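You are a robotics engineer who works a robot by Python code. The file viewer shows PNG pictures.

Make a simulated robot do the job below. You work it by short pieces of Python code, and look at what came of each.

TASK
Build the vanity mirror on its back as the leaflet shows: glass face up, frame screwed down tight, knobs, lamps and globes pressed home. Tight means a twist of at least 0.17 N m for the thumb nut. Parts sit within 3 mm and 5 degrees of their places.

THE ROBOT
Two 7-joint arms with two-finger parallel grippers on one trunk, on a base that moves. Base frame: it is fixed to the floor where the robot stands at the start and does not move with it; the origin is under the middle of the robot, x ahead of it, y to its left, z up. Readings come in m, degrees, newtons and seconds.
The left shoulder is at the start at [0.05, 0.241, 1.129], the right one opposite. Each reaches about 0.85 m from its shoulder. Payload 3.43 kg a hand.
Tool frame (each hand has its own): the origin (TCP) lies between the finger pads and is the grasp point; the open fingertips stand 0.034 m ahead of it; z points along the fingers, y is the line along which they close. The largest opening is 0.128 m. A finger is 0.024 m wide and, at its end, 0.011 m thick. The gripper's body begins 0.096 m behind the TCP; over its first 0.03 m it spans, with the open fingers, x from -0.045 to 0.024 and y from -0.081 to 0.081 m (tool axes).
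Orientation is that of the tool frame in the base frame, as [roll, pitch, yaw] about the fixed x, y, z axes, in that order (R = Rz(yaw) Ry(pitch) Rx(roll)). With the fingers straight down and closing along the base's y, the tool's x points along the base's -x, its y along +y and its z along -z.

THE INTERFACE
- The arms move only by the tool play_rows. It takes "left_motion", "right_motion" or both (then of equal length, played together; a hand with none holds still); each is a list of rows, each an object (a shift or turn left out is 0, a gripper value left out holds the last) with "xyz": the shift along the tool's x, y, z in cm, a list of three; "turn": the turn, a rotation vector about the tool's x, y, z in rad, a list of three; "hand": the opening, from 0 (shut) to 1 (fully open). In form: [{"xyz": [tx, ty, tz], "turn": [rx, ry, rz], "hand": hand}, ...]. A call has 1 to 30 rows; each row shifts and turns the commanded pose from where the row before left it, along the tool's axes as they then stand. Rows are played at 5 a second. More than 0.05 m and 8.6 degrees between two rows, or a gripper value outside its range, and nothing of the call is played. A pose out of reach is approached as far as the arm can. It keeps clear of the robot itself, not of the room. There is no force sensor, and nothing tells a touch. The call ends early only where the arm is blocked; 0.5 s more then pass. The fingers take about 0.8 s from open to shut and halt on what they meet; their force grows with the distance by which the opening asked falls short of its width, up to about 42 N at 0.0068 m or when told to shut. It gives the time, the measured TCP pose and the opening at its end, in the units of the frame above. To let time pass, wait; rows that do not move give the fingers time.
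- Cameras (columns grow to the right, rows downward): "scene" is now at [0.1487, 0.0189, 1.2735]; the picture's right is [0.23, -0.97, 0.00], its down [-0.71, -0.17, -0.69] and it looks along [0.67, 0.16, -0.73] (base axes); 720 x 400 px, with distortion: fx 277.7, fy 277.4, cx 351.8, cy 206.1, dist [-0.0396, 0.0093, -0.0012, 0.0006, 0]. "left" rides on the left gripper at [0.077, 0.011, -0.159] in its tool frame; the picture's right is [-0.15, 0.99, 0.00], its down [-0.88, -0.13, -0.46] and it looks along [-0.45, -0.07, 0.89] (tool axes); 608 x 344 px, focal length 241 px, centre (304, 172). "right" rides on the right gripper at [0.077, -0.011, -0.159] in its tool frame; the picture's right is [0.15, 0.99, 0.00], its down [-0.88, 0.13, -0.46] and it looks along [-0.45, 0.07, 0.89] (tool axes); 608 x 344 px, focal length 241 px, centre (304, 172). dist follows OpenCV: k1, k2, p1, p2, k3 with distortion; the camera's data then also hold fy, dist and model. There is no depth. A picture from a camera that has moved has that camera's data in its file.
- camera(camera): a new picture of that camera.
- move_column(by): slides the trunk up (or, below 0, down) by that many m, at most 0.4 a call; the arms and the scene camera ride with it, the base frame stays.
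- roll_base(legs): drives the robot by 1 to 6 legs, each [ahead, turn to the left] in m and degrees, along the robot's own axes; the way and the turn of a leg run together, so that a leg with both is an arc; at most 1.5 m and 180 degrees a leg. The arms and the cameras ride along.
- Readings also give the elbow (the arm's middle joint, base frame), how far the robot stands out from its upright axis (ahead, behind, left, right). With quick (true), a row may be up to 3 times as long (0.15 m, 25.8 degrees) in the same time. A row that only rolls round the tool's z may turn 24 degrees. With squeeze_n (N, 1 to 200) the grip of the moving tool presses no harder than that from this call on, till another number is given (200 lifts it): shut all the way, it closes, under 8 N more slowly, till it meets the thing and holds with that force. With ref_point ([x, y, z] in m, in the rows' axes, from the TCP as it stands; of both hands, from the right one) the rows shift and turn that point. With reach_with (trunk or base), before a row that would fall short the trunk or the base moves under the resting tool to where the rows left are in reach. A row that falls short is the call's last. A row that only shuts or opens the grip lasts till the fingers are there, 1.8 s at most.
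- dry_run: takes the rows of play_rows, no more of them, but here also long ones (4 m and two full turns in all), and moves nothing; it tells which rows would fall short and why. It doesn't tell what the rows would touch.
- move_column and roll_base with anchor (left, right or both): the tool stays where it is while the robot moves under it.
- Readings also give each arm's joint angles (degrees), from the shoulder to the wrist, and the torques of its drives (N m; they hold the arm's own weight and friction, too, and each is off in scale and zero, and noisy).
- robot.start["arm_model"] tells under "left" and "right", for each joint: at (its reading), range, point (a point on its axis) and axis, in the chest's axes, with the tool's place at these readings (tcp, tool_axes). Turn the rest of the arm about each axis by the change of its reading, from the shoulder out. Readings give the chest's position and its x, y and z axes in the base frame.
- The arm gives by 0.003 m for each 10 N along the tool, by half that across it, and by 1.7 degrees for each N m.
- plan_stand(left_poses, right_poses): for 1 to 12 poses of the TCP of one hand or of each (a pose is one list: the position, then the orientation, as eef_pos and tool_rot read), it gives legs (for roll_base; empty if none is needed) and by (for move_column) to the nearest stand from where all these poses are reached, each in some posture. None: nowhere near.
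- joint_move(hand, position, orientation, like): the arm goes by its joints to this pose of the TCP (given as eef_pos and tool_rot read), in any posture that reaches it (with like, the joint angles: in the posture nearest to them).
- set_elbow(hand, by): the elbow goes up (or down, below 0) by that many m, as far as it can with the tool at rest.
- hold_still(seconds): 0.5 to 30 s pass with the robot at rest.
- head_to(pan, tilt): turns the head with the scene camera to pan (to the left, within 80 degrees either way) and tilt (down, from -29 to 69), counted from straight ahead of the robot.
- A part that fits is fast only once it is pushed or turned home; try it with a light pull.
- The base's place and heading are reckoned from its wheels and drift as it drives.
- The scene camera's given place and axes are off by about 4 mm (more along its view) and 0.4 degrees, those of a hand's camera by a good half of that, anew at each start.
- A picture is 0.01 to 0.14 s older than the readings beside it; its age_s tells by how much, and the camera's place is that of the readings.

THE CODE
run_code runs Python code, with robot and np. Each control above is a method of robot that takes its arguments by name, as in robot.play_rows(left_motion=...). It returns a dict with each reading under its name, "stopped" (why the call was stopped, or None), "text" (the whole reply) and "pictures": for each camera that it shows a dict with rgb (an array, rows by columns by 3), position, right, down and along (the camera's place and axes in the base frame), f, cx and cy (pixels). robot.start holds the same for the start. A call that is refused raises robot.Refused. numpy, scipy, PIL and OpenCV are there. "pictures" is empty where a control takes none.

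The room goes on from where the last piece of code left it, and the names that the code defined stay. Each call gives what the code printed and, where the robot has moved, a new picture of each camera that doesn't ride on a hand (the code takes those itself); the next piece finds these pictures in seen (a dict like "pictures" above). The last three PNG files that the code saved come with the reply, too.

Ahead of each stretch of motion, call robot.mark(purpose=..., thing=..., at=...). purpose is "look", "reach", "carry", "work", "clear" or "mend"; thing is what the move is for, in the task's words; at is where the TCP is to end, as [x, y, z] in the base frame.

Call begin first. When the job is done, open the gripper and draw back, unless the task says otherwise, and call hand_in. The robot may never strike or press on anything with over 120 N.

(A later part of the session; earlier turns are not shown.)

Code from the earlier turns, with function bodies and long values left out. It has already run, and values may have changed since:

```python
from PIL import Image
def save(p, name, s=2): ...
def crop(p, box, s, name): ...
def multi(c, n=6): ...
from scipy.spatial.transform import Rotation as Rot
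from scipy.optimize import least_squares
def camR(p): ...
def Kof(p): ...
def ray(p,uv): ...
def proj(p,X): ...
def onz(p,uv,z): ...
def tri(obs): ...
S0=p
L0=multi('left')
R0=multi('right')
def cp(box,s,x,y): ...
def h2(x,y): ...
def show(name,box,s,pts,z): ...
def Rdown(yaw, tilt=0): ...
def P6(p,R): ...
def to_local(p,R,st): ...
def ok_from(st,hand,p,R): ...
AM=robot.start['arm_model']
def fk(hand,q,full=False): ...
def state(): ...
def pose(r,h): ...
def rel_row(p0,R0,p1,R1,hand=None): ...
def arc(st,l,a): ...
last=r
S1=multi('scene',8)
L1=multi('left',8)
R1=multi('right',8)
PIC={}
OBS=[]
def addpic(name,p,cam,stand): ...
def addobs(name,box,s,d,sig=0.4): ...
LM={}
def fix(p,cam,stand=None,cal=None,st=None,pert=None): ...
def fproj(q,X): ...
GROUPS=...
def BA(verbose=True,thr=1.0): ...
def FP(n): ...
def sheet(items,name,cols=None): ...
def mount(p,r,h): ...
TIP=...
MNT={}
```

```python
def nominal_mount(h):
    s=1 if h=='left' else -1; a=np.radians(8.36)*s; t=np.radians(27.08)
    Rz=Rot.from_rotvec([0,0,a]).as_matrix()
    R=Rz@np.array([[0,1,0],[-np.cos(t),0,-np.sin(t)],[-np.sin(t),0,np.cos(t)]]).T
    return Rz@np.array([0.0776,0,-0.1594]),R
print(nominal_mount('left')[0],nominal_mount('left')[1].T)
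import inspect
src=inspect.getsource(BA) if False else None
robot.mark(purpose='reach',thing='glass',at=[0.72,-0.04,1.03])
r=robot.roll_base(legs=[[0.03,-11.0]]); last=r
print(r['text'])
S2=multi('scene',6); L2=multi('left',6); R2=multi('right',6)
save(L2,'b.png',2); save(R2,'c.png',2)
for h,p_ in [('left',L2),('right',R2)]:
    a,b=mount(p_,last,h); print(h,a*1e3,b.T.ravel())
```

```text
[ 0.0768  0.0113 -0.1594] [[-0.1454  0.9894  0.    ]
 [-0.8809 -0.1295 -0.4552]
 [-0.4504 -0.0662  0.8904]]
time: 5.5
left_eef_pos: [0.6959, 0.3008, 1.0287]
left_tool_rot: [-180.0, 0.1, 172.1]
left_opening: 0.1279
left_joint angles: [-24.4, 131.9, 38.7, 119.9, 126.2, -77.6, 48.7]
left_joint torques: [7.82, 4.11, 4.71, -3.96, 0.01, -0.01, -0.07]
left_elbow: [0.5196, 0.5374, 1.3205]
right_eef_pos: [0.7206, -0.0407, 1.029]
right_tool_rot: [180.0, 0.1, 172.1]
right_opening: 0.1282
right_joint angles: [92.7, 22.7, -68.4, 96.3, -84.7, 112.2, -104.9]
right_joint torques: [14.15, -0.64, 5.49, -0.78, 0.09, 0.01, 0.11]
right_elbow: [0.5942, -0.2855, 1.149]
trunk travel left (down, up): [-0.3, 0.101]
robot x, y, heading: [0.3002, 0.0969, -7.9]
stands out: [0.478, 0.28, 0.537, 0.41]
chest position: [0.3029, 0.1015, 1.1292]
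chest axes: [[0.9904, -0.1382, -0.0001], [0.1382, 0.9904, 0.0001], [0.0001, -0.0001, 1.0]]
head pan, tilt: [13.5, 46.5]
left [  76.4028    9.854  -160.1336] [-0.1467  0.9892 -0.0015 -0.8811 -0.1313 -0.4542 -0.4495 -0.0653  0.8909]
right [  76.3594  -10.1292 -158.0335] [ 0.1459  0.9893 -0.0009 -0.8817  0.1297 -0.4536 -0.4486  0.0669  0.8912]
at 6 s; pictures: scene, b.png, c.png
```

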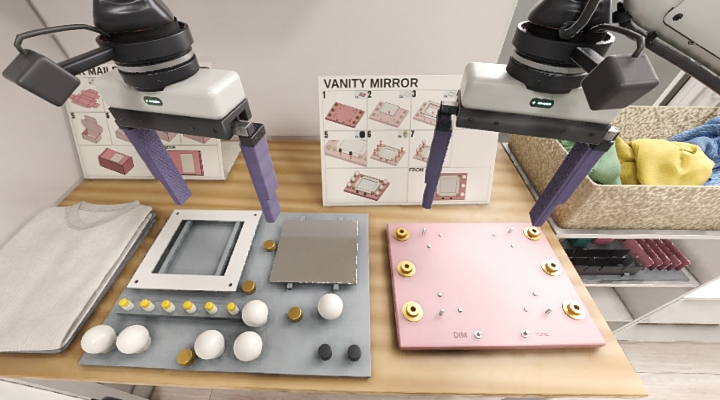

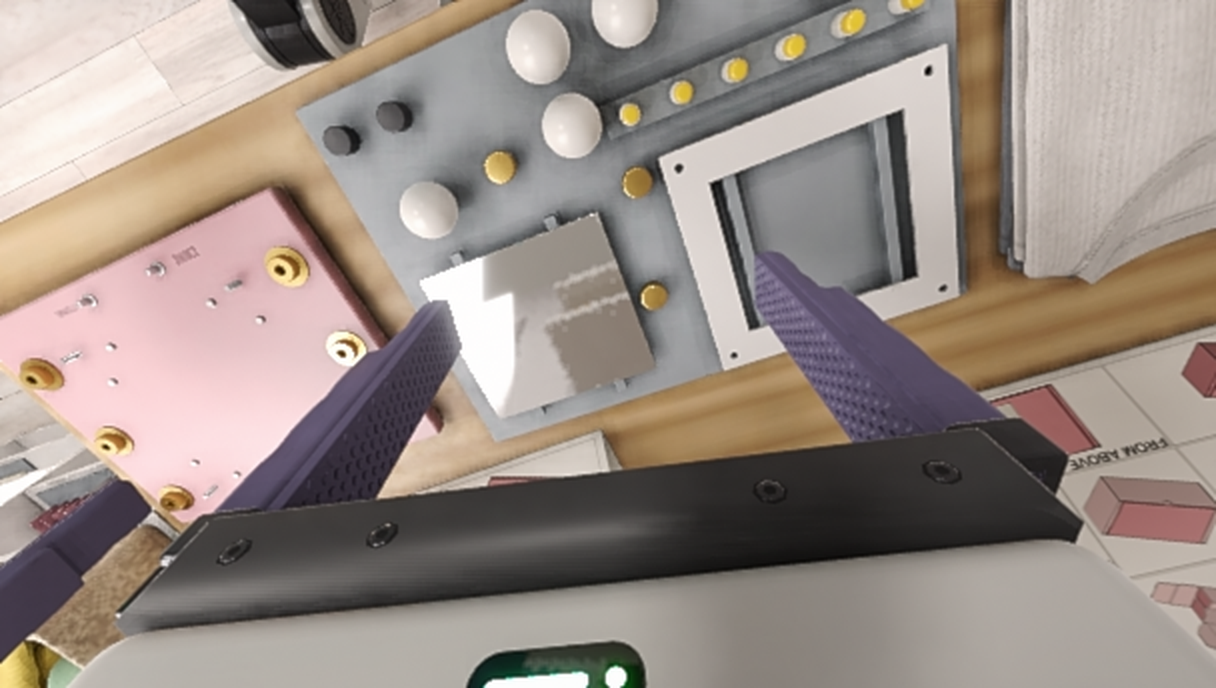

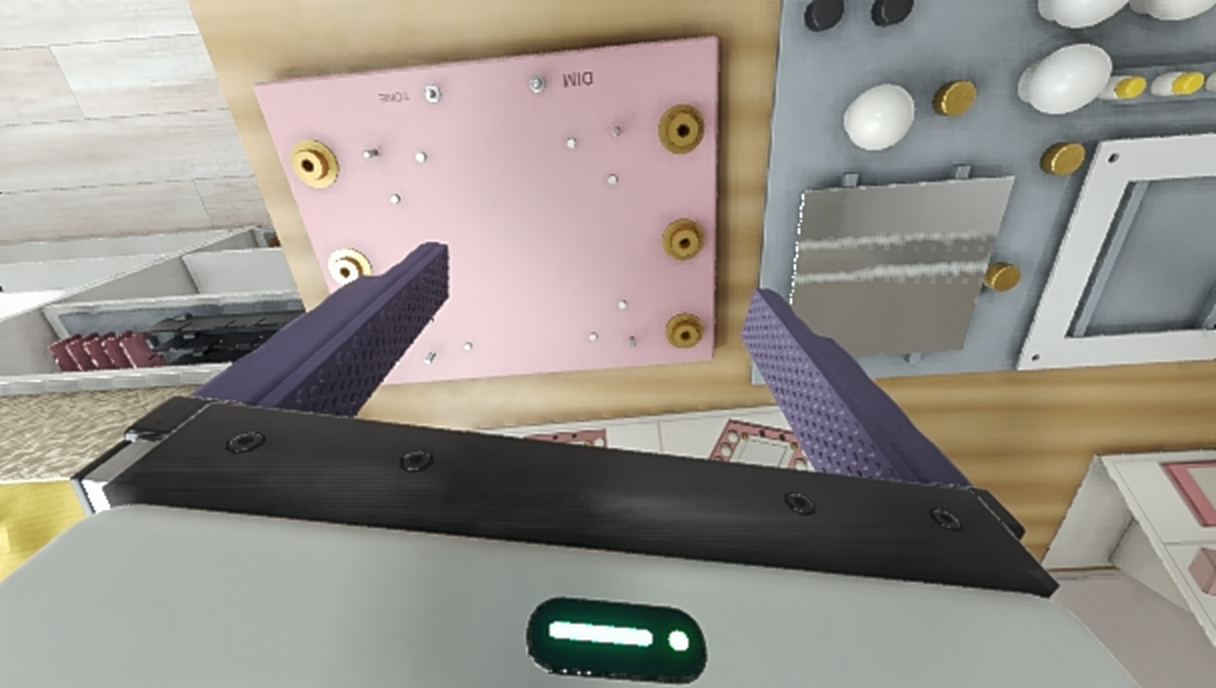

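```python
from scipy.ndimage import map_coordinates, gaussian_filter1d
from PIL import ImageDraw
def samp(img,uv):
    return np.stack([map_coordinates(img[...,c].astype(float),[uv[...,1],uv[...,0]],order=1,mode='nearest') for c in range(img.shape[2])],-1)
def edge_search(img,pts,nrm,rng=2.5,w=None,sign=0):
    t=np.arange(-rng-1,rng+1.01,0.2)
    prof=samp(img,pts[:,None,:]+t[None,:,None]*nrm[:,None,:])
    g=gaussian_filter1d(prof,2.5,axis=1,order=1)*5
    if w is None: m=np.linalg.norm(g,axis=2)
    else:
        m=g@np.array(w,float); m=np.abs(m) if sign==0 else m*sign
    m2=m.copy(); m2[:,:5]=-1e9; m2[:,-5:]=-1e9
    i=m2.argmax(1);k=np.arange(len(i));a,b,c=m[k,i-1],m[k,i],m[k,i+1]
    den=a-2*b+c; d=np.where(den<-1e-9,0.5*(a-c)/np.where(den<-1e-9,den,-1),0)
    good=(b>=a)&(b>=c)
    return t[i]+0.2*np.clip(d,-1,1),np.where(good,b,0)
def circ3(c,r,n=48,ax=None,ang=None):
    a=np.linspace(0,2*np.pi,n,endpoint=False) if ang is None else ang
    if ax is None: u,v=np.array([1.,0,0]),np.array([0,1.,0])
    else:
        ax=np.array(ax)/np.linalg.norm(ax);u=np.cross(ax,[0.3,0.9,0.1]);u/=np.linalg.norm(u);v=np.cross(ax,u)
    return np.array(c)+r*(np.cos(a)[:,None]*u+np.sin(a)[:,None]*v)
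def sph3(q,c,r,n=64):
    d=np.array(c)-q['position'];D=np.linalg.norm(d)
    return circ3(np.array(c)-d*r*r/D/D,r*np.sqrt(1-r*r/D/D),n,d)
def outn(P):
    T=np.roll(P,-1,0)-np.roll(P,1,0);N=np.c_[T[:,1],-T[:,0]];N/=np.linalg.norm(N,axis=1)[:,None]
    return N if ((P-P.mean(0))*N).sum()>0 else -N
def fit_outline(q,P,c,rng=2.5,w=None,sign=0,mask=None,minm=4,its=3):
    off=np.zeros(2);s=0;N=outn(P)
    for it in range(its):
        Q=c+off+(P-c)*(1+s)
        d,m=edge_search(q['rgb'],Q,N,rng if it==0 else min(rng,1.4),w,sign)
        W=np.clip(m/ max(np.median(m),1e-6),0,1)*(m>minm)*(1 if mask is None else mask)*((Q>1).all(1)&(Q[:,0]<q['rgb'].shape[1]-2)&(Q[:,1]<q['rgb'].shape[0]-2))
        if (W>0).sum()<8: return None
        A=np.c_[N,((P-c)*N).sum(1)];ww=W.copy()
        for _ in range(6):
            x=np.linalg.lstsq(A*ww[:,None]**.5,d*ww**.5,rcond=None)[0];e=d-A@x;ww=W/(1+(e/0.35)**2)
        off+=x[:2];s+=x[2]
    return dict(uv=c+off,off=off,s=1+s,inl=float(((np.abs(e)<0.5)&(W>0)).mean()),P=c+off+(P-c)*(1+s))
def fit_circle(q,c,r,shift=(0,0),**kw):
    return fit_outline(q,fproj(q,circ3(c,r))+shift,fproj(q,c)[0]+shift,**kw)
def fit_sphere(q,c,r,shift=(0,0),**kw):
    return fit_outline(q,fproj(q,sph3(q,c,r))+shift,fproj(q,c)[0]+shift,**kw)
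def darkblob(q,uv,r,bright=False):
    g=q['rgb'].astype(float).sum(2); g=-g if bright else g
    uv=np.array(uv,float)
    for _ in range(4):
        t=np.arange(-r*1.6,r*1.6+.01,.25);X,Y=np.meshgrid(t,t);rr=np.hypot(X,Y)
        v=map_coordinates(g,[uv[1]+Y,uv[0]+X],order=1,mode='nearest')
        bg=np.median(v[(rr>r*1.15)&(rr<r*1.6)]);lo=v[rr<r].min()
        w=np.clip((bg-v)/(bg-lo+1e-6)-0.3,0,0.4)*(rr<r*1.25)
        if w.sum()==0: return None
        uv=uv+np.array([(w*X).sum(),(w*Y).sum()])/w.sum()
    return uv
def patches(items,name,half=9,s=8,cols=10):
    W=2*half*s; out=Image.new('RGB',(W*min(cols,len(items)),W*((len(items)+cols-1)//cols)))
    for k,it in enumerate(items):
        q,lab,c,marks=it[:4]; x0,y0=int(round(c[0]))-half,int(round(c[1]))-half
        im=Image.fromarray(q['rgb']).crop((x0,y0,x0+2*half,y0+2*half)).resize((W,W),Image.BICUBIC);d=ImageDraw.Draw(im)
        for P,col in marks:
            for u,v in np.reshape(P,(-1,2)):
                x,y=(u-x0+.5)*s,(v-y0+.5)*s
                if np.size(P)==2: d.line([x-4,y,x+4,y],fill=col);d.line([x,y-4,x,y+4],fill=col)
                else: d.ellipse([x-1,y-1,x+1,y+1],fill=col)
        d.text((2,2),lab,fill='blue');out.paste(im,((k%cols)*W,(k//cols)*W))
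    out.save(name)
addpic('S2',S2,'scene',2);addpic('L2',L2,'left',2);addpic('R2',R2,'right',2)
items=[]
for n in ['S2','L2','R2']:
    q=FP(n)
    for k in GROUPS[0]+GROUPS[3]+GROUPS[8]:
        uv=fproj(q,LM[k])[0]
        if not(5<uv[0]<q['rgb'].shape[1]-5 and 5<uv[1]<q['rgb'].shape[0]-5): continue
        items.append((q,n+k,uv,[(uv,'red')]))
patches(items,'a.png')
```

```text
at 6 s; pictures: a.png
```

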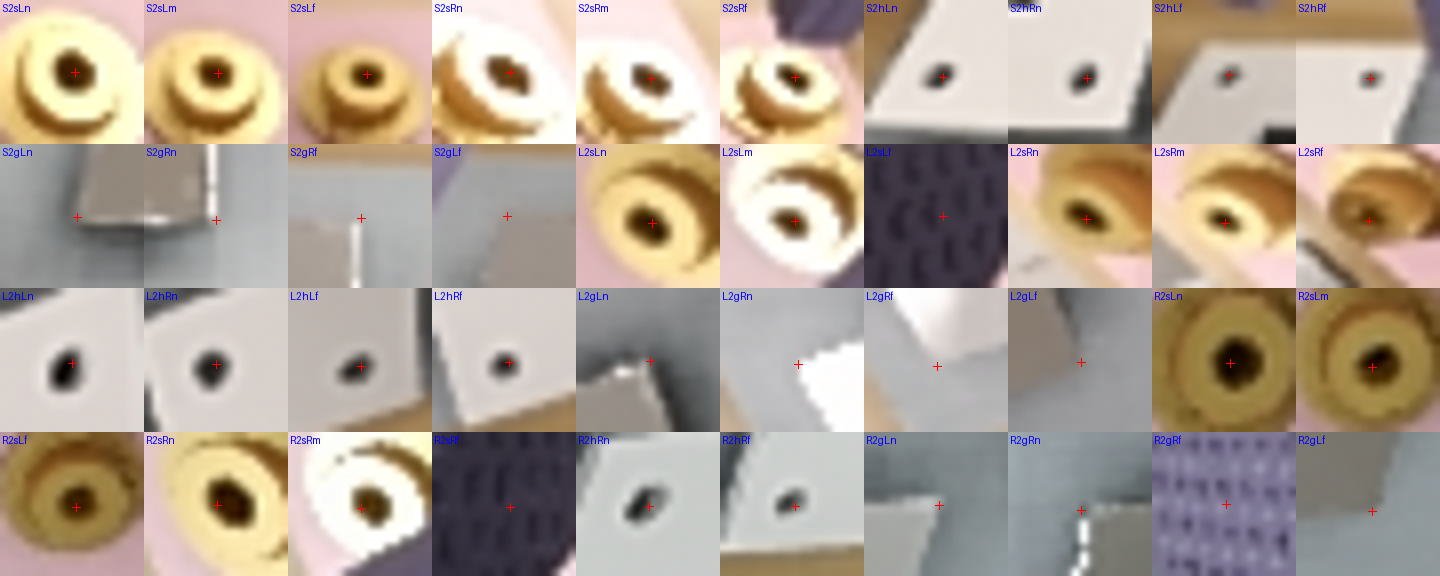

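```python
from scipy.spatial.transform import Slerp
def cam2tcp(p,h):
    a,b=nominal_mount(h); R=camR(p)@b.T
    return np.array(p['position'])-R@a, Rot.from_matrix(R)
def fused(r,h,p=None):
    if p is None: p=robot.camera(camera=h)['pictures'][h]
    P1,R1_=pose(r,h);P2,R2_=cam2tcp(p,h)
    return (P1+P2)/2, Rot.concatenate([R1_,R2_]).mean()
CMD={h:fused(last,h,p_) for h,p_ in [('left',L2),('right',R2)]}
HAND={'left':1.0,'right':1.0}
def dense(start,wps,blend=0.04):
    # wps: list of (pos,Rot); polyline with rounded corners
    P=[np.array(start[0],float)]+[np.array(w[0],float) for w in wps];R=[start[1]]+[w[1] for w in wps]
    n=len(wps);u=np.linspace(0,n,200*n+1);pts=np.array([np.interp(u,np.arange(n+1),[p[k] for p in P]) for k in range(3)]).T
    for i in range(1,n):
        la,lb=np.linalg.norm(P[i]-P[i-1]),np.linalg.norm(P[i+1]-P[i])
        if min(la,lb)<1e-6: continue
        b=blend[i-1] if np.ndim(blend) else blend
        fa,fb=min(b/la,0.5),min(b/lb,0.5)
        if b<=0: continue
        A=P[i]+(P[i-1]-P[i])*fa;B=P[i]+(P[i+1]-P[i])*fb
        m=(u>=i-fa)&(u<=i+fb);t=np.where(u[m]<i,0.5+(u[m]-i)/fa/2,0.5+(u[m]-i)/fb/2)[:,None]
        pts[m]=(1-t)**2*A+2*t*(1-t)*P[i]+t*t*B
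    return u,pts,Slerp(np.arange(n+1),Rot.concatenate(R))
def plan(paths,v=0.04,w=7.5,blend=0.04,hands=None,start=None,ease=True,nmin=1):
    # paths: {hand:[(pos,Rot),...]} (same count); v: m per row (scalar or per segment); hands: {hand:(value,u0,u1)}
    start=start or CMD; D={h:dense(start[h],paths[h],blend) for h in paths}
    u=next(iter(D.values()))[0];seg=np.minimum(u[:-1].astype(int),len(next(iter(paths.values())))-1)
    vv=np.array(v,float)[seg] if np.ndim(v) else v
    cost=np.full(len(u)-1,1e-9)
    for h,(u_,pts,sl) in D.items():
        Rs=sl(u_);cost=np.maximum(cost,np.maximum(np.linalg.norm(np.diff(pts,axis=0),axis=1)/vv,np.degrees((Rs[:-1].inv()*Rs[1:]).magnitude())/w))
    c=np.r_[0,np.cumsum(cost)];T=c[-1]
    if ease and T>1.5:
        n=max(int(np.ceil(T+1.0)),nmin,3);wt=np.ones(n);wt[0]=wt[-1]=0.5
    else: n=max(int(np.ceil(T)),nmin,1);wt=np.ones(n)
    us=np.interp(np.cumsum(wt)/wt.sum()*T,c,u);us[-1]=u[-1]
    rows={};end={};trace={}
    for h,(u_,pts,sl) in D.items():
        p0,R0_=start[h];rr=[];tr=[]
        for x in us:
            p1=np.array([np.interp(x,u_,pts[:,k]) for k in range(3)]);R1_=sl(x);hv=None
            if hands and h in hands:
                val,u0,u1=hands[h]
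                if x>u0: hv=HAND[h]+(val-HAND[h])*min(1,(x-u0)/max(u1-u0,1e-6))
            rr.append(rel_row(p0,R0_,p1,R1_,hv));p0,R0_=p1,R1_;tr.append((p1,R1_))
        rows[h]=rr;end[h]=(p0,R0_);trace[h]=tr
    return rows,end,trace
def dry(paths,start=None):
    start=start or CMD; kw={}
    for h in paths:
        p0,R0_=start[h];rr=[]
        for p1,R1_ in paths[h]: rr.append(rel_row(p0,R0_,p1,R1_));p0,R0_=np.array(p1),R1_
        kw[h+'_motion']=rr
    return robot.dry_run(**kw)['text']
def brief(r,hs=('left','right')):
    print('t',r['time'],'stopped',r['stopped'],'chest z',r['chest position'][2])
    for h in hs:
        P,R=pose(r,h)
        print(h,P,'err mm',((P-CMD[h][0])*1e3).round(1),'deg',np.degrees((R*CMD[h][1].inv()).as_rotvec()).round(1),'open',r[h+'_opening'],'\n   q',r[h+'_joint angles'],'tau',r[h+'_joint torques'])
    known={'stopped','text','pictures'}|set(robot.start)
    ex={k:v for k,v in r.items() if k not in known}
    if ex: print(ex)
def play(rows,end,quiet=False,**kw):
    global last
    n=len(next(iter(rows.values())))
    for i in range(0,n,30):
        r=robot.play_rows(**{h+'_motion':rows[h][i:i+30] for h in rows},**kw);last=r
        if r['stopped']: break
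    for h in rows:
        CMD[h]=end[h]
        for x in rows[h]:
            if 'hand' in x: HAND[h]=x['hand']
    if not quiet or r['stopped']: brief(r,tuple(rows))
    return r
def go(paths,quiet=False,kw={},**k):
    rows,end,_=plan(paths,**k);return play(rows,end,quiet,**kw)
def ux(a): a=np.radians(a);return np.array([np.cos(a),np.sin(a),0])
def uy(a): return ux(a+90)
Z=np.array([0,0,1.])
def gpose(C,yaw,half,z):
    c=np.array([C[0],C[1],z])
    return {'left':(c+uy(yaw)*half,Rdown(yaw-90,2)),'right':(c-uy(yaw)*half,Rdown(yaw-90,-2))}
G=np.mean([LM[k] for k in GROUPS[8]],0);PC=np.mean([LM[k] for k in GROUPS[1]],0);print(G,PC)
seq=[gpose(G,4,0.106,0.87),gpose(G,4,0.106,0.808),gpose(G,4,0.096,0.808),gpose(G,4,0.096,0.85),gpose(PC,5.5,0.096,0.85),gpose(PC,5.5,0.096,0.81)]
print(dry({h:[s[h] for s in seq] for h in CMD}))
```

```text
[0.7838 0.2101 0.7798] [ 0.7664 -0.1229  0.7812]
left hand would fall short: row 5, 6 (row 5: joint 1, 2 at its end (1 is at the shoulder); short by 0.227 m and 1.0 degrees; the last pose is in reach with the trunk moved by 0.1 m; with reach_with the robot looks for a place from which the rows are in reach)
at 6 s; pictures: scene
```

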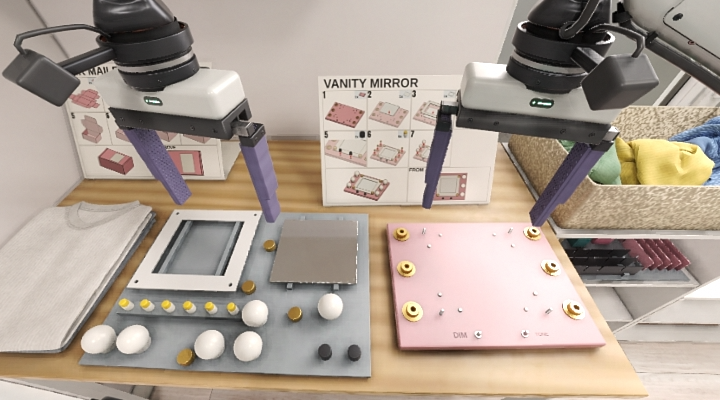

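```python
def chest(r=None):
    r=r or last; return np.array(r['chest position']),np.array(r['chest axes']).T
def ik(h,p,R,q0,ch=None,wreg=1e-4,elb=None):
    c,A=ch or chest(); pl=A.T@(np.array(p)-c);Rl=A.T@R.as_matrix();rg=np.array(AM[h]['range'])
    def f(q):
        a,b,pts=fk(h,q,True)
        return np.r_[(a-pl),0.2*Rot.from_matrix(b@Rl.T).as_rotvec(),wreg*np.radians(q-q0)*10,0 if elb is None else 0.05*(pts[3][2]-elb)]
    s=least_squares(f,np.clip(q0,rg[:,0]+1,rg[:,1]-1),bounds=(rg[:,0],rg[:,1]),x_scale=30)
    return s.x,np.linalg.norm(s.fun[:6])
np.set_printoptions(precision=4,suppress=True)
for q0 in [np.array([100,25,-75,90,95,-100,0.]),np.array([100,25,75,90,95,-100,0.]),np.array([100,25,-75,90,-85,100,0.]),np.array([100,25,75,90,-85,100,0.])]:
    print('seed',q0)
    q=q0
    for s in [gpose(G,4,0.106,0.93)]+seq[1:]:
        q,e=ik('left',*s['left'],q); print('  ',q.round(0),round(e,4),fk('left',q,True)[2][3].round(3))
q=np.array(last['right_joint angles'])
for s in [gpose(G,4,0.106,0.93)]+seq[1:]:
    q,e=ik('right',*s['right'],q); print('R ',q.round(0),round(e,4),fk('right',q,True)[2][3].round(3))
```

```text
seed [ 100.   25.  -75.   90.   95. -100.    0.]
   [ 88.  59. -81. 108.  92. -96. -29.] 0.0 [ 0.227  0.497 -0.003]
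   [ 76.  58. -88. 106.  81. -81. -30.] 0.0 [ 0.225  0.494 -0.044]
   [ 76.  57. -88. 106.  81. -81. -29.] 0.0 [ 0.232  0.489 -0.045]
   [ 80.  58. -85. 107.  85. -86. -28.] 0.0 [ 0.231  0.492 -0.03 ]
   [ 82.   0. -87.  73.  82. -88.  -4.] 0.0 [ 0.357  0.224 -0.042]
   [ 79.   0. -90.  72.  79. -85.  -5.] 0.0 [ 0.354  0.221 -0.061]
seed [ 100.   25.   75.   90.   95. -100.    0.]
   [  59.   50.  -43.  108.   78. -115.  -31.] 0.0 [ 0.239  0.469 -0.094]
   [ 46.  51. -49. 106.  67. -99. -35.] 0.0 [ 0.208  0.474 -0.133]
   [  47.   50.  -49.  106.   67. -100.  -34.] 0.0 [ 0.214  0.468 -0.136]
   [  51.   50.  -47.  107.   71. -105.  -32.] 0.0 [ 0.223  0.468 -0.122]
   [  65.   -4.  -63.   73.   57. -105.  -10.] 0.0 [ 0.333  0.201 -0.122]
   [  62.   -4.  -65.   72.   54. -101.  -12.] 0.0 [ 0.325  0.203 -0.139]
seed [100.  25. -75.  90. -85. 100.   0.]
   [ 90.  59. -83. 108. -87.  95. 151.] 0.0 [0.226 0.497 0.002]
   [ 78.  58. -90. 106. -98.  80. 150.] 0.0 [ 0.226  0.494 -0.039]
   [ 78.  57. -90. 106. -98.  80. 151.] 0.0 [ 0.233  0.489 -0.04 ]
   [ 82.  58. -88. 107. -95.  85. 152.] 0.0 [ 0.232  0.492 -0.025]
   [  69.   -2.  -69.   73. -116.  101.  172.] 0.0 [ 0.342  0.21  -0.103]
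   [  66.   -2.  -72.   72. -119.   97.  171.] 0.0 [ 0.335  0.211 -0.121]
seed [100.  25.  75.  90. -85. 100.   0.]
   [137. -23. 147. 106.  52.  58.  54.] 0.0111 [0.259 0.13  0.201]
   [119. -23. 147. 104.  69.  47.  43.] 0.0095 [0.312 0.13  0.125]
   [118. -23. 147. 103.  69.  49.  44.] 0.015 [0.313 0.13  0.123]
   [125. -23. 147. 105.  63.  52.  47.] 0.0165 [0.297 0.13  0.152]
   [ 84. -23. 147.   2.  48.  97. 125.] 0.1041 [ 0.336  0.13  -0.048]
   [ 79. -23. 147.   2.  47.  92. 124.] 0.1002 [ 0.332  0.13  -0.07 ]
R  [ 86.  -3. -76.  67. -99. 100. -33.] 0.0 [ 0.358 -0.204 -0.019]
R  [  75.   -3.  -83.   65. -106.   88.  -35.] 0.0 [ 0.348 -0.205 -0.08 ]
R  [  75.   -5.  -83.   63. -106.   88.  -35.] 0.0 [ 0.347 -0.196 -0.079]
R  [  78.   -4.  -81.   65. -104.   92.  -34.] 0.0 [ 0.352 -0.198 -0.059]
R  [ 75.  45. -76.  88. -99.  92. -61.] 0.0 [ 0.278 -0.445 -0.054]
R  [  72.   44.  -78.   86. -101.   87.  -62.] 0.0 [ 0.276 -0.442 -0.07 ]
at 6 s; pictures: none, as the robot has not moved
```

```python
qa=np.array(last['left_joint angles']);qb,_=ik('left',*gpose(G,4,0.108,0.93)['left'],np.array([95,58,-88,108,95,-92,-29.]))
print(qb)
c,A=chest()
for t in np.linspace(0,1,11):
    p_,R_,pts=fk('left',qa+(qb-qa)*t,True); print(round(t,1),c+A@p_,(A@R_)[:,2].round(2),(c+A@pts[3]).round(3))
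```

```text
[ 94.3933  59.5672 -88.7107 107.8396  94.6734 -92.3916 -29.5688]
0.0 [0.6954 0.3019 1.0307] [ 0.  0. -1.] [0.519 0.539 1.32 ]
0.1 [0.7104 0.3628 1.0414] [ 0.06 -0.03 -1.  ] [0.477 0.573 1.305]
0.2 [0.7136 0.4111 1.0389] [ 0.1  -0.08 -0.99] [0.444 0.601 1.276]
0.3 [0.7126 0.4416 1.0234] [ 0.11 -0.14 -0.98] [0.425 0.622 1.238]
0.4 [0.7132 0.452  0.9996] [ 0.1  -0.22 -0.97] [0.42  0.635 1.197]
0.5 [0.718  0.4436 0.9736] [ 0.08 -0.28 -0.96] [0.43  0.639 1.158]
0.6 [0.7266 0.4205 0.9507] [ 0.04 -0.33 -0.94] [0.454 0.636 1.127]
0.7 [0.7373 0.3892 0.9344] [ 0.   -0.33 -0.94] [0.487 0.626 1.108]
0.8 [0.7488 0.3572 0.9255] [-0.03 -0.28 -0.96] [0.525 0.61  1.104]
0.9 [0.7612 0.3316 0.9238] [-0.03 -0.18 -0.98] [0.562 0.589 1.116]
1.0 [0.7762 0.3178 0.93  ] [ 0.   -0.03 -1.  ] [0.593 0.564 1.143]
at 6 s; pictures: none, as the robot has not moved
```

```python
pre=gpose(G,4,0.108,0.92)
robot.mark(purpose='reach',thing='glass',at=pre['left'][0].tolist())
v=P6(*pre['left'])
r=robot.joint_move(hand='left',position=v[:3],orientation=v[3:],like=[float(x) for x in qb]);last=r
CMD['left']=pre['left'];brief(r,('left',))
print(dry({h:[pre[h]]+[s[h] for s in seq[1:]] for h in CMD}))
```

```text
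t 9.7 stopped None chest z 1.131
left [0.776 0.318 0.92 ] err mm [-0.2  0.2  0. ] deg [-0.1  0.1 -0.2] open 0.1279 
   q [89.7, 59.8, -85.0, 108.1, 92.4, -92.8, -29.8] tau [10.48, -0.4, 6.53, -0.59, 0.05, 0.12, -0.03]
every row is in reach
at 10 s; pictures: scene
```

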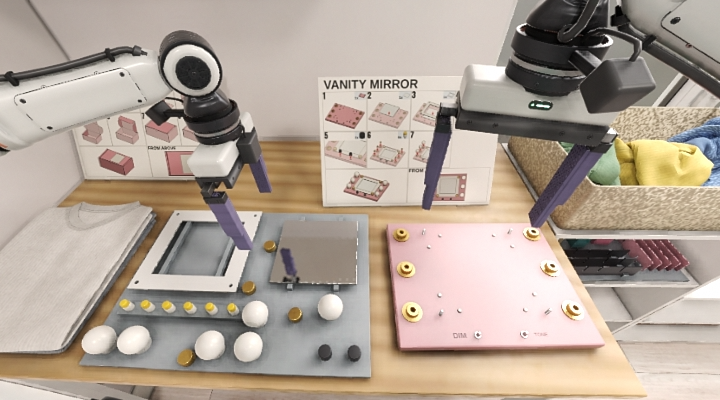

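```python
robot.mark(purpose='reach',thing='glass',at=pre['right'][0].tolist())
r=go({'right':[pre['right']]})
def snap(tag,stand,cams=('scene','left','right'),n=5):
    for c in cams:
        p=multi(c,n); p['r']=last; p['cmd']=CMD.get(c); addpic(c[0].upper()+tag,p,c,stand)
snap('3',2)
save(PIC['L3']['p'],'b.png',2);save(PIC['R3']['p'],'c.png',2)
crop(PIC['S3']['p'],(310,65,510,215),7,'a.png')
```

```text
t 12.7 stopped None chest z 1.1272
right [0.7922 0.1017 0.9201] err mm [ 0.9 -0.6  0.1] deg [ 0.2  0.  -0.3] open 0.1282 
   q [93.2, -1.7, -89.3, 67.2, -86.1, 90.0, -32.7] tau [14.63, 0.05, 5.65, -0.41, 0.03, -0.17, 0.15]
{"right joints allow a turn about the tool's z of": [200.0, -130.0]}
at 13 s; pictures: scene, b.png, c.png, a.png
```

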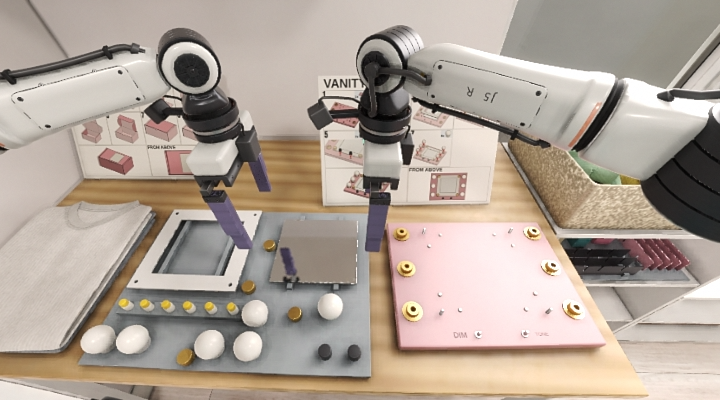

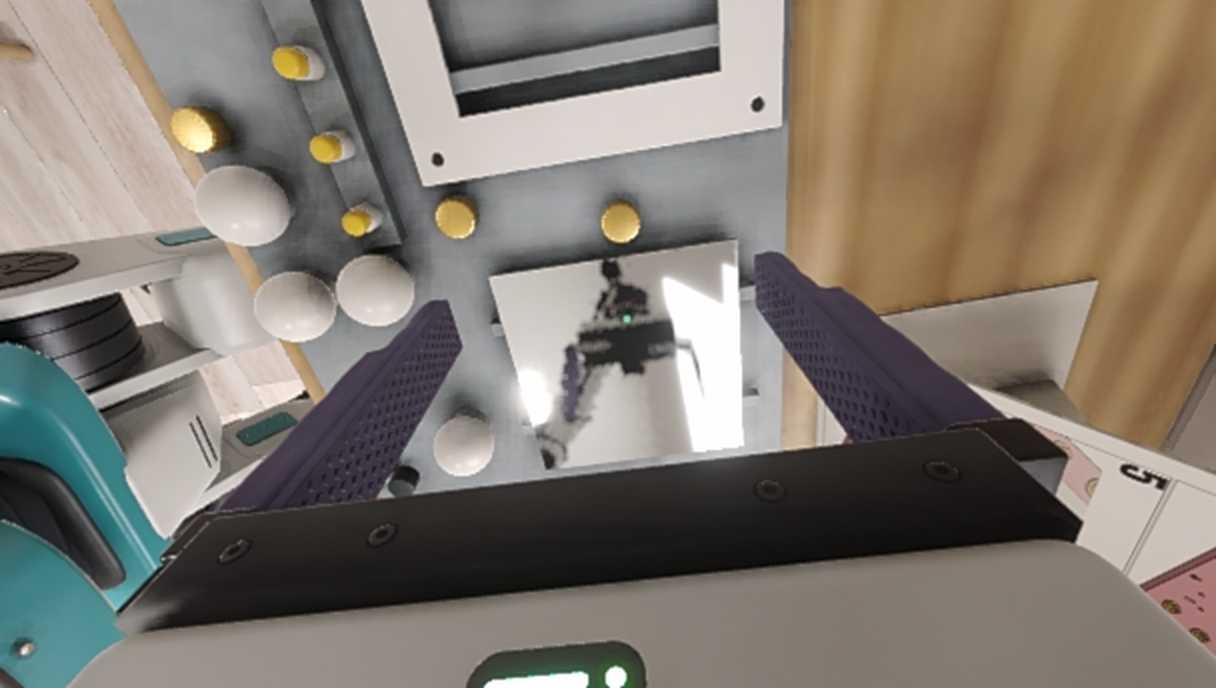

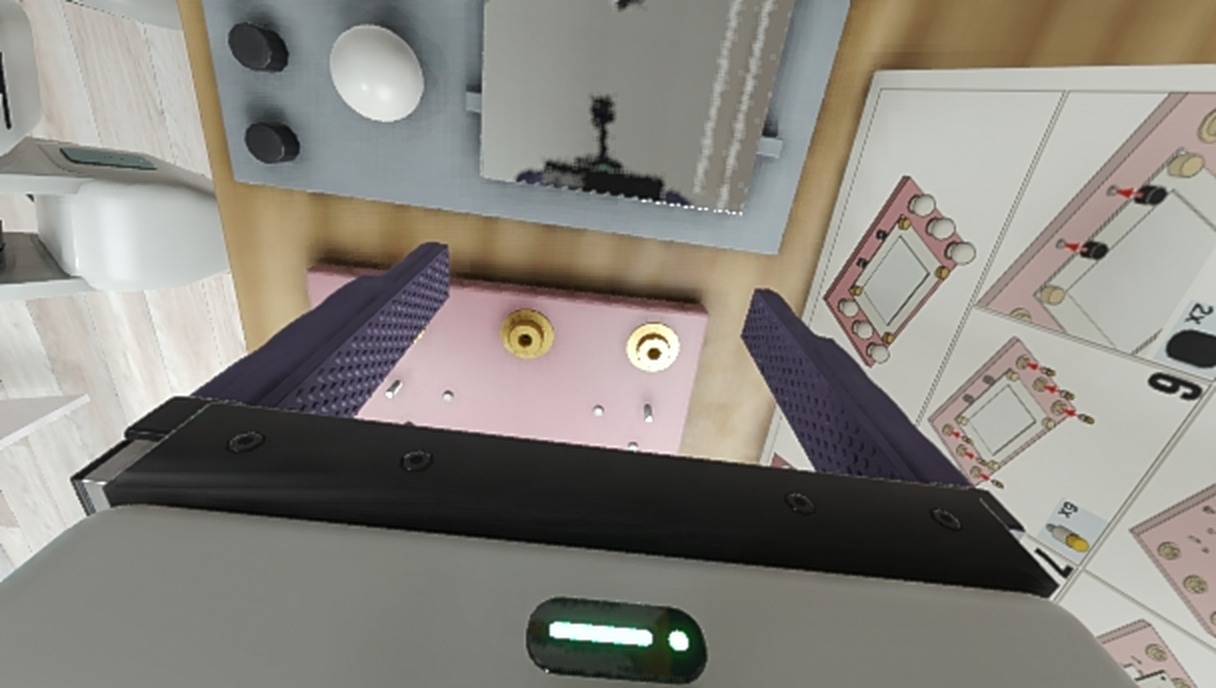

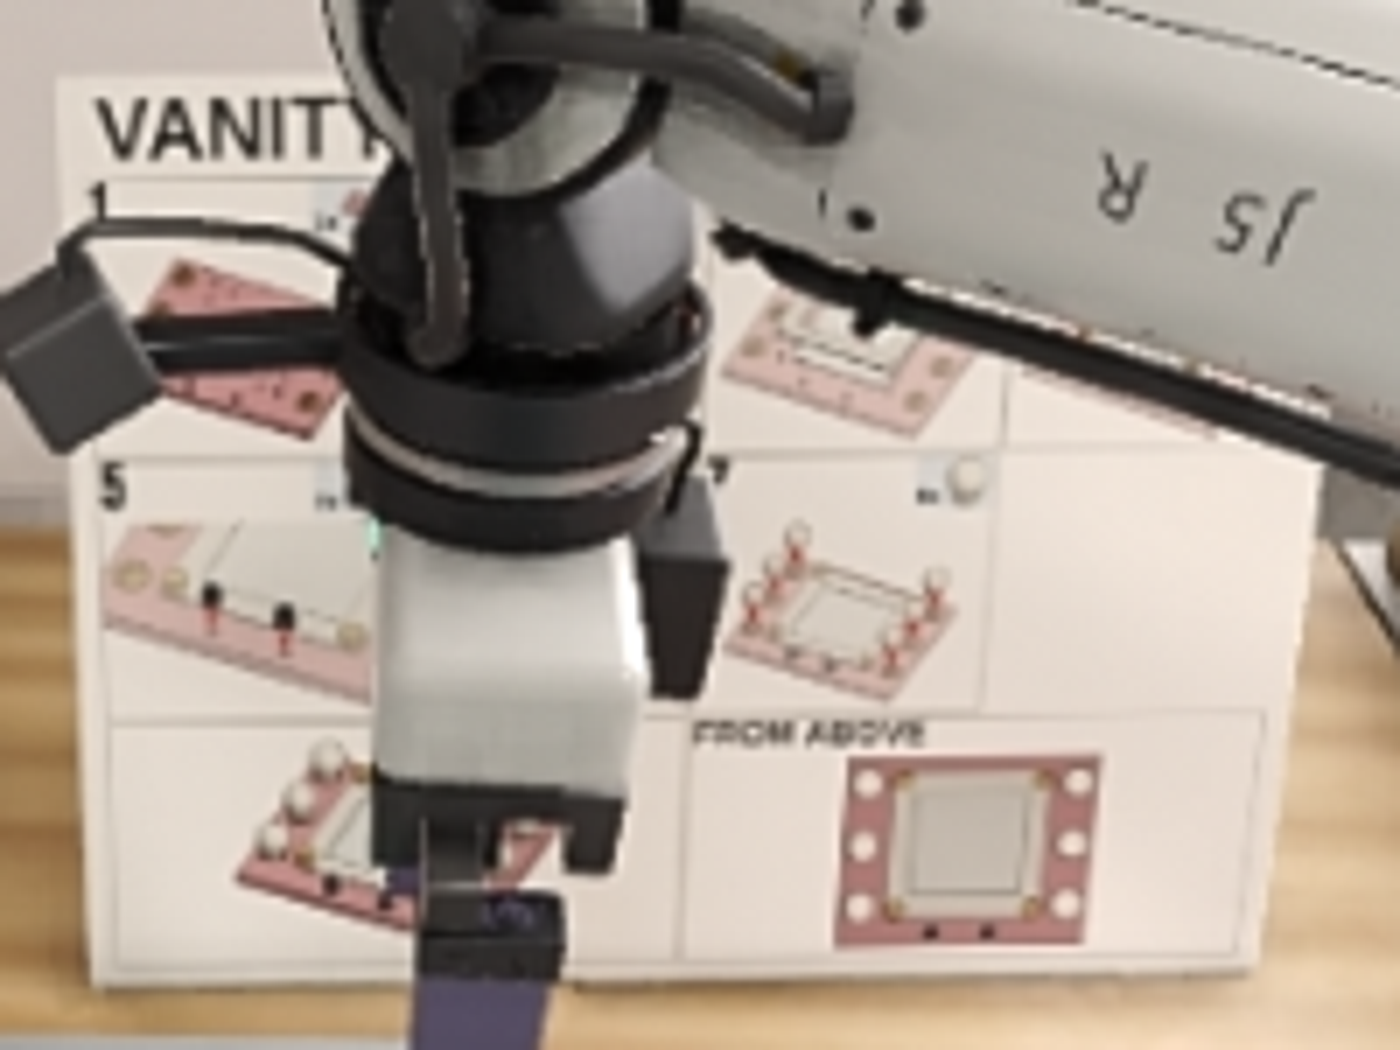

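```python
R3=PIC['R3']['p'];L3=PIC['L3']['p']
a=np.ascontiguousarray(np.rot90(R3['rgb'][20:300,400:608]))
crop(a,(0,0,280,208),5,'a.png')
crop(R3,(100,0,440,235),4,'b.png')
crop(L3,(80,0,410,255),4,'c.png')
```

```text
at 13 s; pictures: a.png, b.png, c.png
```

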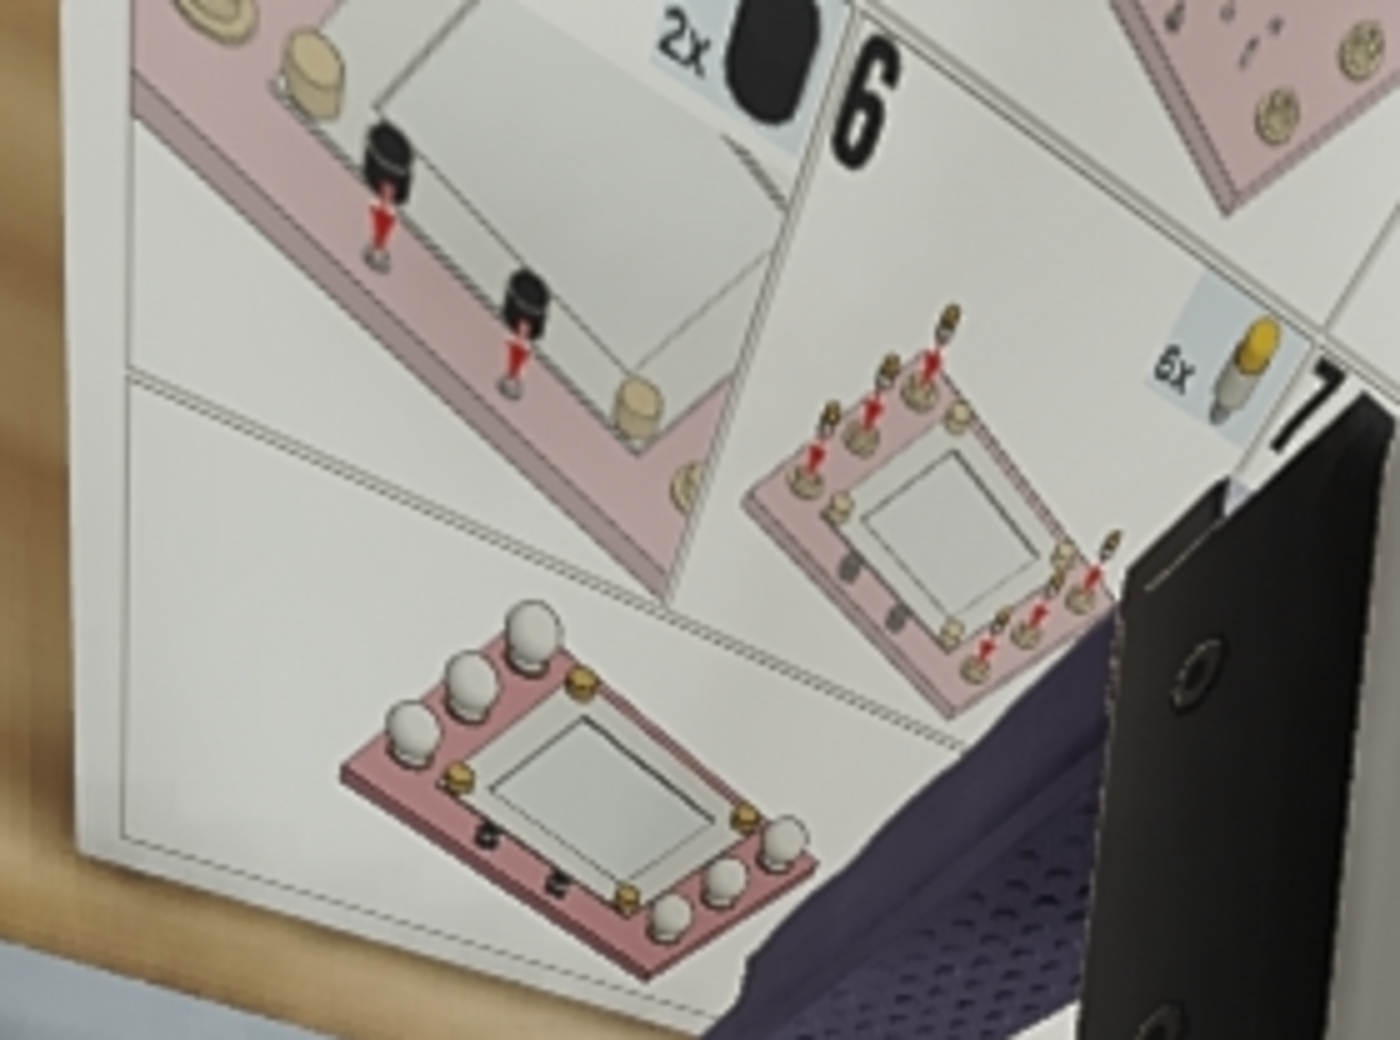

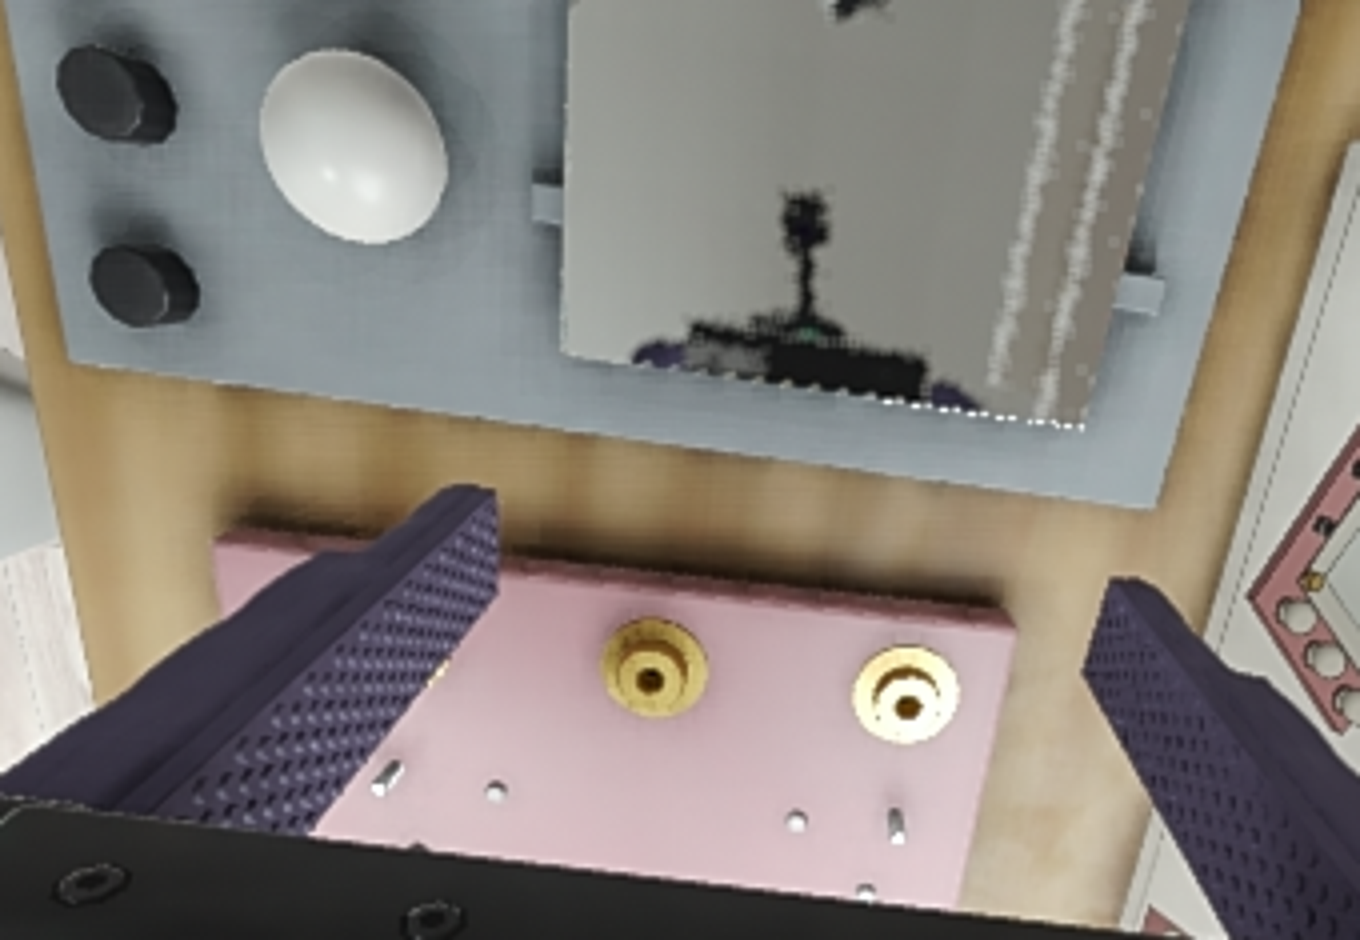

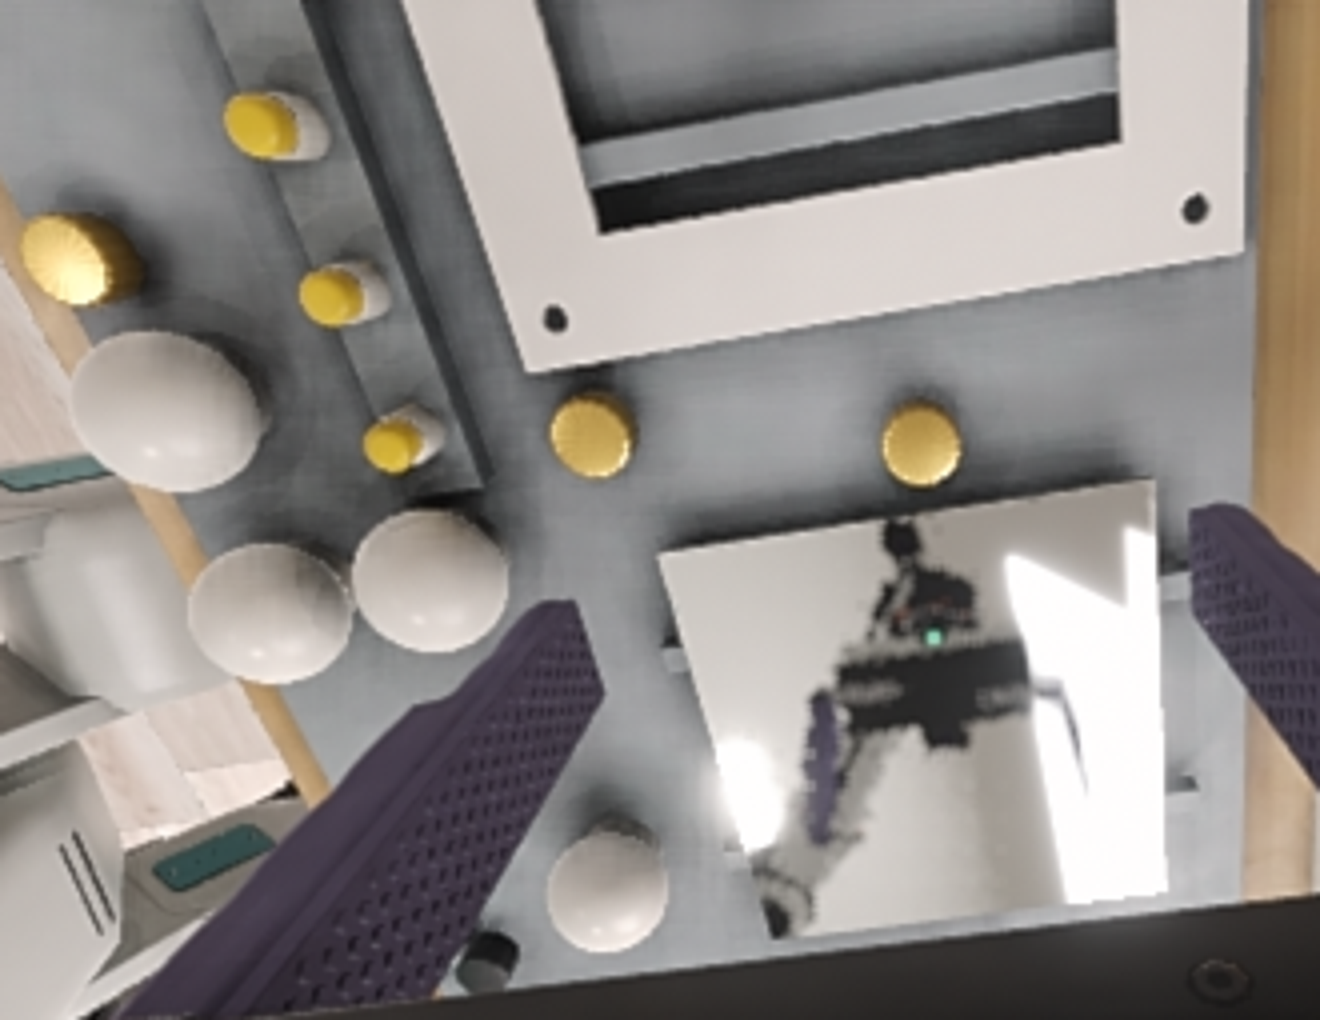

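```python
def refuse(name,r=None):
    P=PIC[name];p=P['p'];h=P['cam']
    if h=='scene' or p.get('fused'): return
    r=r or p['r'];T,R=fused(r,h,p);a,b=nominal_mount(h);Rc=R.as_matrix()@b
    p=dict(p);p['position']=T+R.apply(a);p['right'],p['down'],p['along']=Rc.T;p['fused']=(T,R);P['p']=p
r1={'left_eef_pos':[0.6195,0.3722,1.0298],'left_tool_rot':[179.9,0,-177.0],'right_eef_pos':[0.7093,0.0437,1.028],'right_tool_rot':[179.9,0,-176.9]}
r2={'left_eef_pos':[0.6959,0.3008,1.0287],'left_tool_rot':[-180,0.1,172.1],'right_eef_pos':[0.7206,-0.0407,1.029],'right_tool_rot':[180,0.1,172.1]}
refuse('L1',r1);refuse('R1',r1);refuse('L2',r2);refuse('R2',r2);refuse('L3');refuse('R3')
def snap(tag,stand,cams=('scene','left','right'),n=5):
    for c in cams:
        p=multi(c,n); p['r']=last; p['cmd']=CMD.get(c); nm=c[0].upper()+tag; addpic(nm,p,c,stand); refuse(nm)
def setobs(n,k,uv,sig=0.3):
    OBS[:]=[o for o in OBS if not(o[0]==n and o[1]==k)]
    if uv is not None: OBS.append((n,k,np.array(uv,float),sig))
def pxr(q,X,r): return r*q['f']/((np.array(X)-q['position'])@q['along'])
def fit_line(q,A,B,shift=(0,0),rng=2.0,t0=0.1,t1=1.0,n=30,w=None,sign=0):
    X=np.array(A)+np.linspace(t0,t1,n)[:,None]*(np.array(B)-A);P=fproj(q,X)+shift
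    T=P[-1]-P[0];T/=np.linalg.norm(T);N=np.tile([T[1],-T[0]],(n,1))
    d,m=edge_search(q['rgb'],P,N,rng,w,sign);s=(P-P[0])@T;Am=np.c_[np.ones(n),s]
    W=(m>2)*np.clip(m/max(np.median(m),1e-6),0,1)*((P>1).all(1)&(P[:,0]<q['rgb'].shape[1]-2)&(P[:,1]<q['rgb'].shape[0]-2));ww=W.copy()
    if (W>0).sum()<5: return None
    for _ in range(6):
        x=np.linalg.lstsq(Am*ww[:,None]**.5,d*ww**.5,rcond=None)[0];e=d-Am@x;ww=W/(1+(e/0.35)**2)
    Q=P+N*(Am@x)[:,None]
    return Q
def fit_corner(q,C,A,B,L=0.05,**kw):
    ls=[]
    for E in (A,B):
        d=np.array(E)-C;Q=fit_line(q,C,C+d/np.linalg.norm(d)*L,**kw)
        if Q is None: return None
        ls.append(np.cross(np.r_[Q[0],1],np.r_[Q[len(Q)//2],1]))
    x=np.cross(*ls);return x[:2]/x[2]
NB={}
for g in (['gLn','gRn','gRf','gLf'],['fLn','fRn','fRf','fLf'],['iLn','iRn','iRf','iLf'],['mLn','mRn','mRf','mLf']):
    for i,k in enumerate(g): NB[k]=(g[i-1],g[(i+1)%4])
LM['mLf']=LM['mLn']+LM['mRf']-LM['mRn']
def auto(n,keys,shift=(0,0),items=None):
    q=FP(n)
    for k in keys:
        uv0=fproj(q,LM[k])[0]+shift;ex=[];sig=0.3
        if k[0]=='s': uv=darkblob(q,uv0,max(pxr(q,LM[k],0.0042),2.2));sig=0.2
        elif k[0]=='h': uv=darkblob(q,uv0,max(pxr(q,LM[k],0.004),2.2));sig=0.35
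        elif k in NB: uv=fit_corner(q,LM[k],LM[NB[k][0]],LM[NB[k][1]],shift=shift);sig=0.5 if k[0]=='g' else 0.3
        elif k[0]=='b':
            f=fit_sphere(q,LM[k],RG,shift=shift,rng=3);uv=f and f['uv'];sig=0.25
            if f: ex=[(f['P'],'lime')];RS.append(f['s']*RG)
        setobs(n,k,uv,sig)
        if items is not None and uv is not None: items.append((q,n+k,uv,[(uv,'red')]+ex))
# globes
RG=0.0245;RS=[]
gl={'b1':((1169,611),(317,639)),'b2':((815,582),(677,525)),'b3':((770,722),(623,353)),'b4':((601,684),(828,316)),'b5':((280,603),(1268,241)),'b6':((140,577),(1473,193))}
for k,(a,b) in gl.items(): LM[k]=tri([(FP('S1'),cp((140,170),5,*a)),(FP('L1'),cp((120,10),5,*b))])[0];print(k,LM[k])
GROUPS.append(list(gl))
S_=GROUPS[0];H_=GROUPS[3];F_=GROUPS[4];G_=GROUPS[8];B_=list(gl);M_=GROUPS[5]
it=[]
auto('S1',S_+H_+F_+M_+B_,items=it);auto('S2',S_+H_+F_+M_+B_+G_,items=it)
patches(it,'a.png')
it=[]
auto('L1',['sLn','sLm']+H_+['fRn','fLn','fRf','iRn','iRf','mRn','mLn']+B_,items=it)
auto('R1',S_+['hRn','fRn','fLn','iRn','iLn','iLf','iRf','mRf','b1','b2','b3'],items=it)
auto('L2',['sLn','sLm','sRn','sRm']+H_+['fRn','fLn','fRf','fLf','iRn','iLn','iLf','mRn','mRf','b1','b2','b3','gLn','gLf','gRf'],shift=(-0.7,0.6),items=it)
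auto('R2',['sLn','sLm','sLf','sRn','sRm','hRn','fRn','fRf','iRn','iRf','b1','b2','gLn','gRn','gLf'],items=it)
patches(it,'b.png')
addobs('R3',(100,0),4,dict(sLm=(650,681),sLf=(908,707),pLn=(495,793),pLf=(796,823),tLn=(381,787),tLf=(898,837),gRn=(560,352),gRf=(1085,429),mRn=(70,361),mRf=(1156,508),k1=(126,286),k2=(97,90)),0.35)
addobs('L3',(80,0),4,dict(hRn=(555,318),hRf=(1195,208),fRn=(529,373),fRf=(1243,251),iRn=(599,235),iRf=(1121,142),gLn=(660,554),gLf=(1154,481),gRf=(1167,890),gRn=(775,940),n1=(922,446),n2=(591,438),n4=(66,259)),0.35)
print(np.median(RS))
```

```text
b1 [0.6541 0.1615 0.7947]
b2 [0.628  0.2909 0.7941]
b3 [0.5741 0.2846 0.7947]
b4 [0.5698 0.3486 0.7934]
b5 [0.5624 0.4817 0.7915]
b6 [0.5554 0.5414 0.7908]
0.022141921329984326
at 13 s; pictures: a.png, b.png
```

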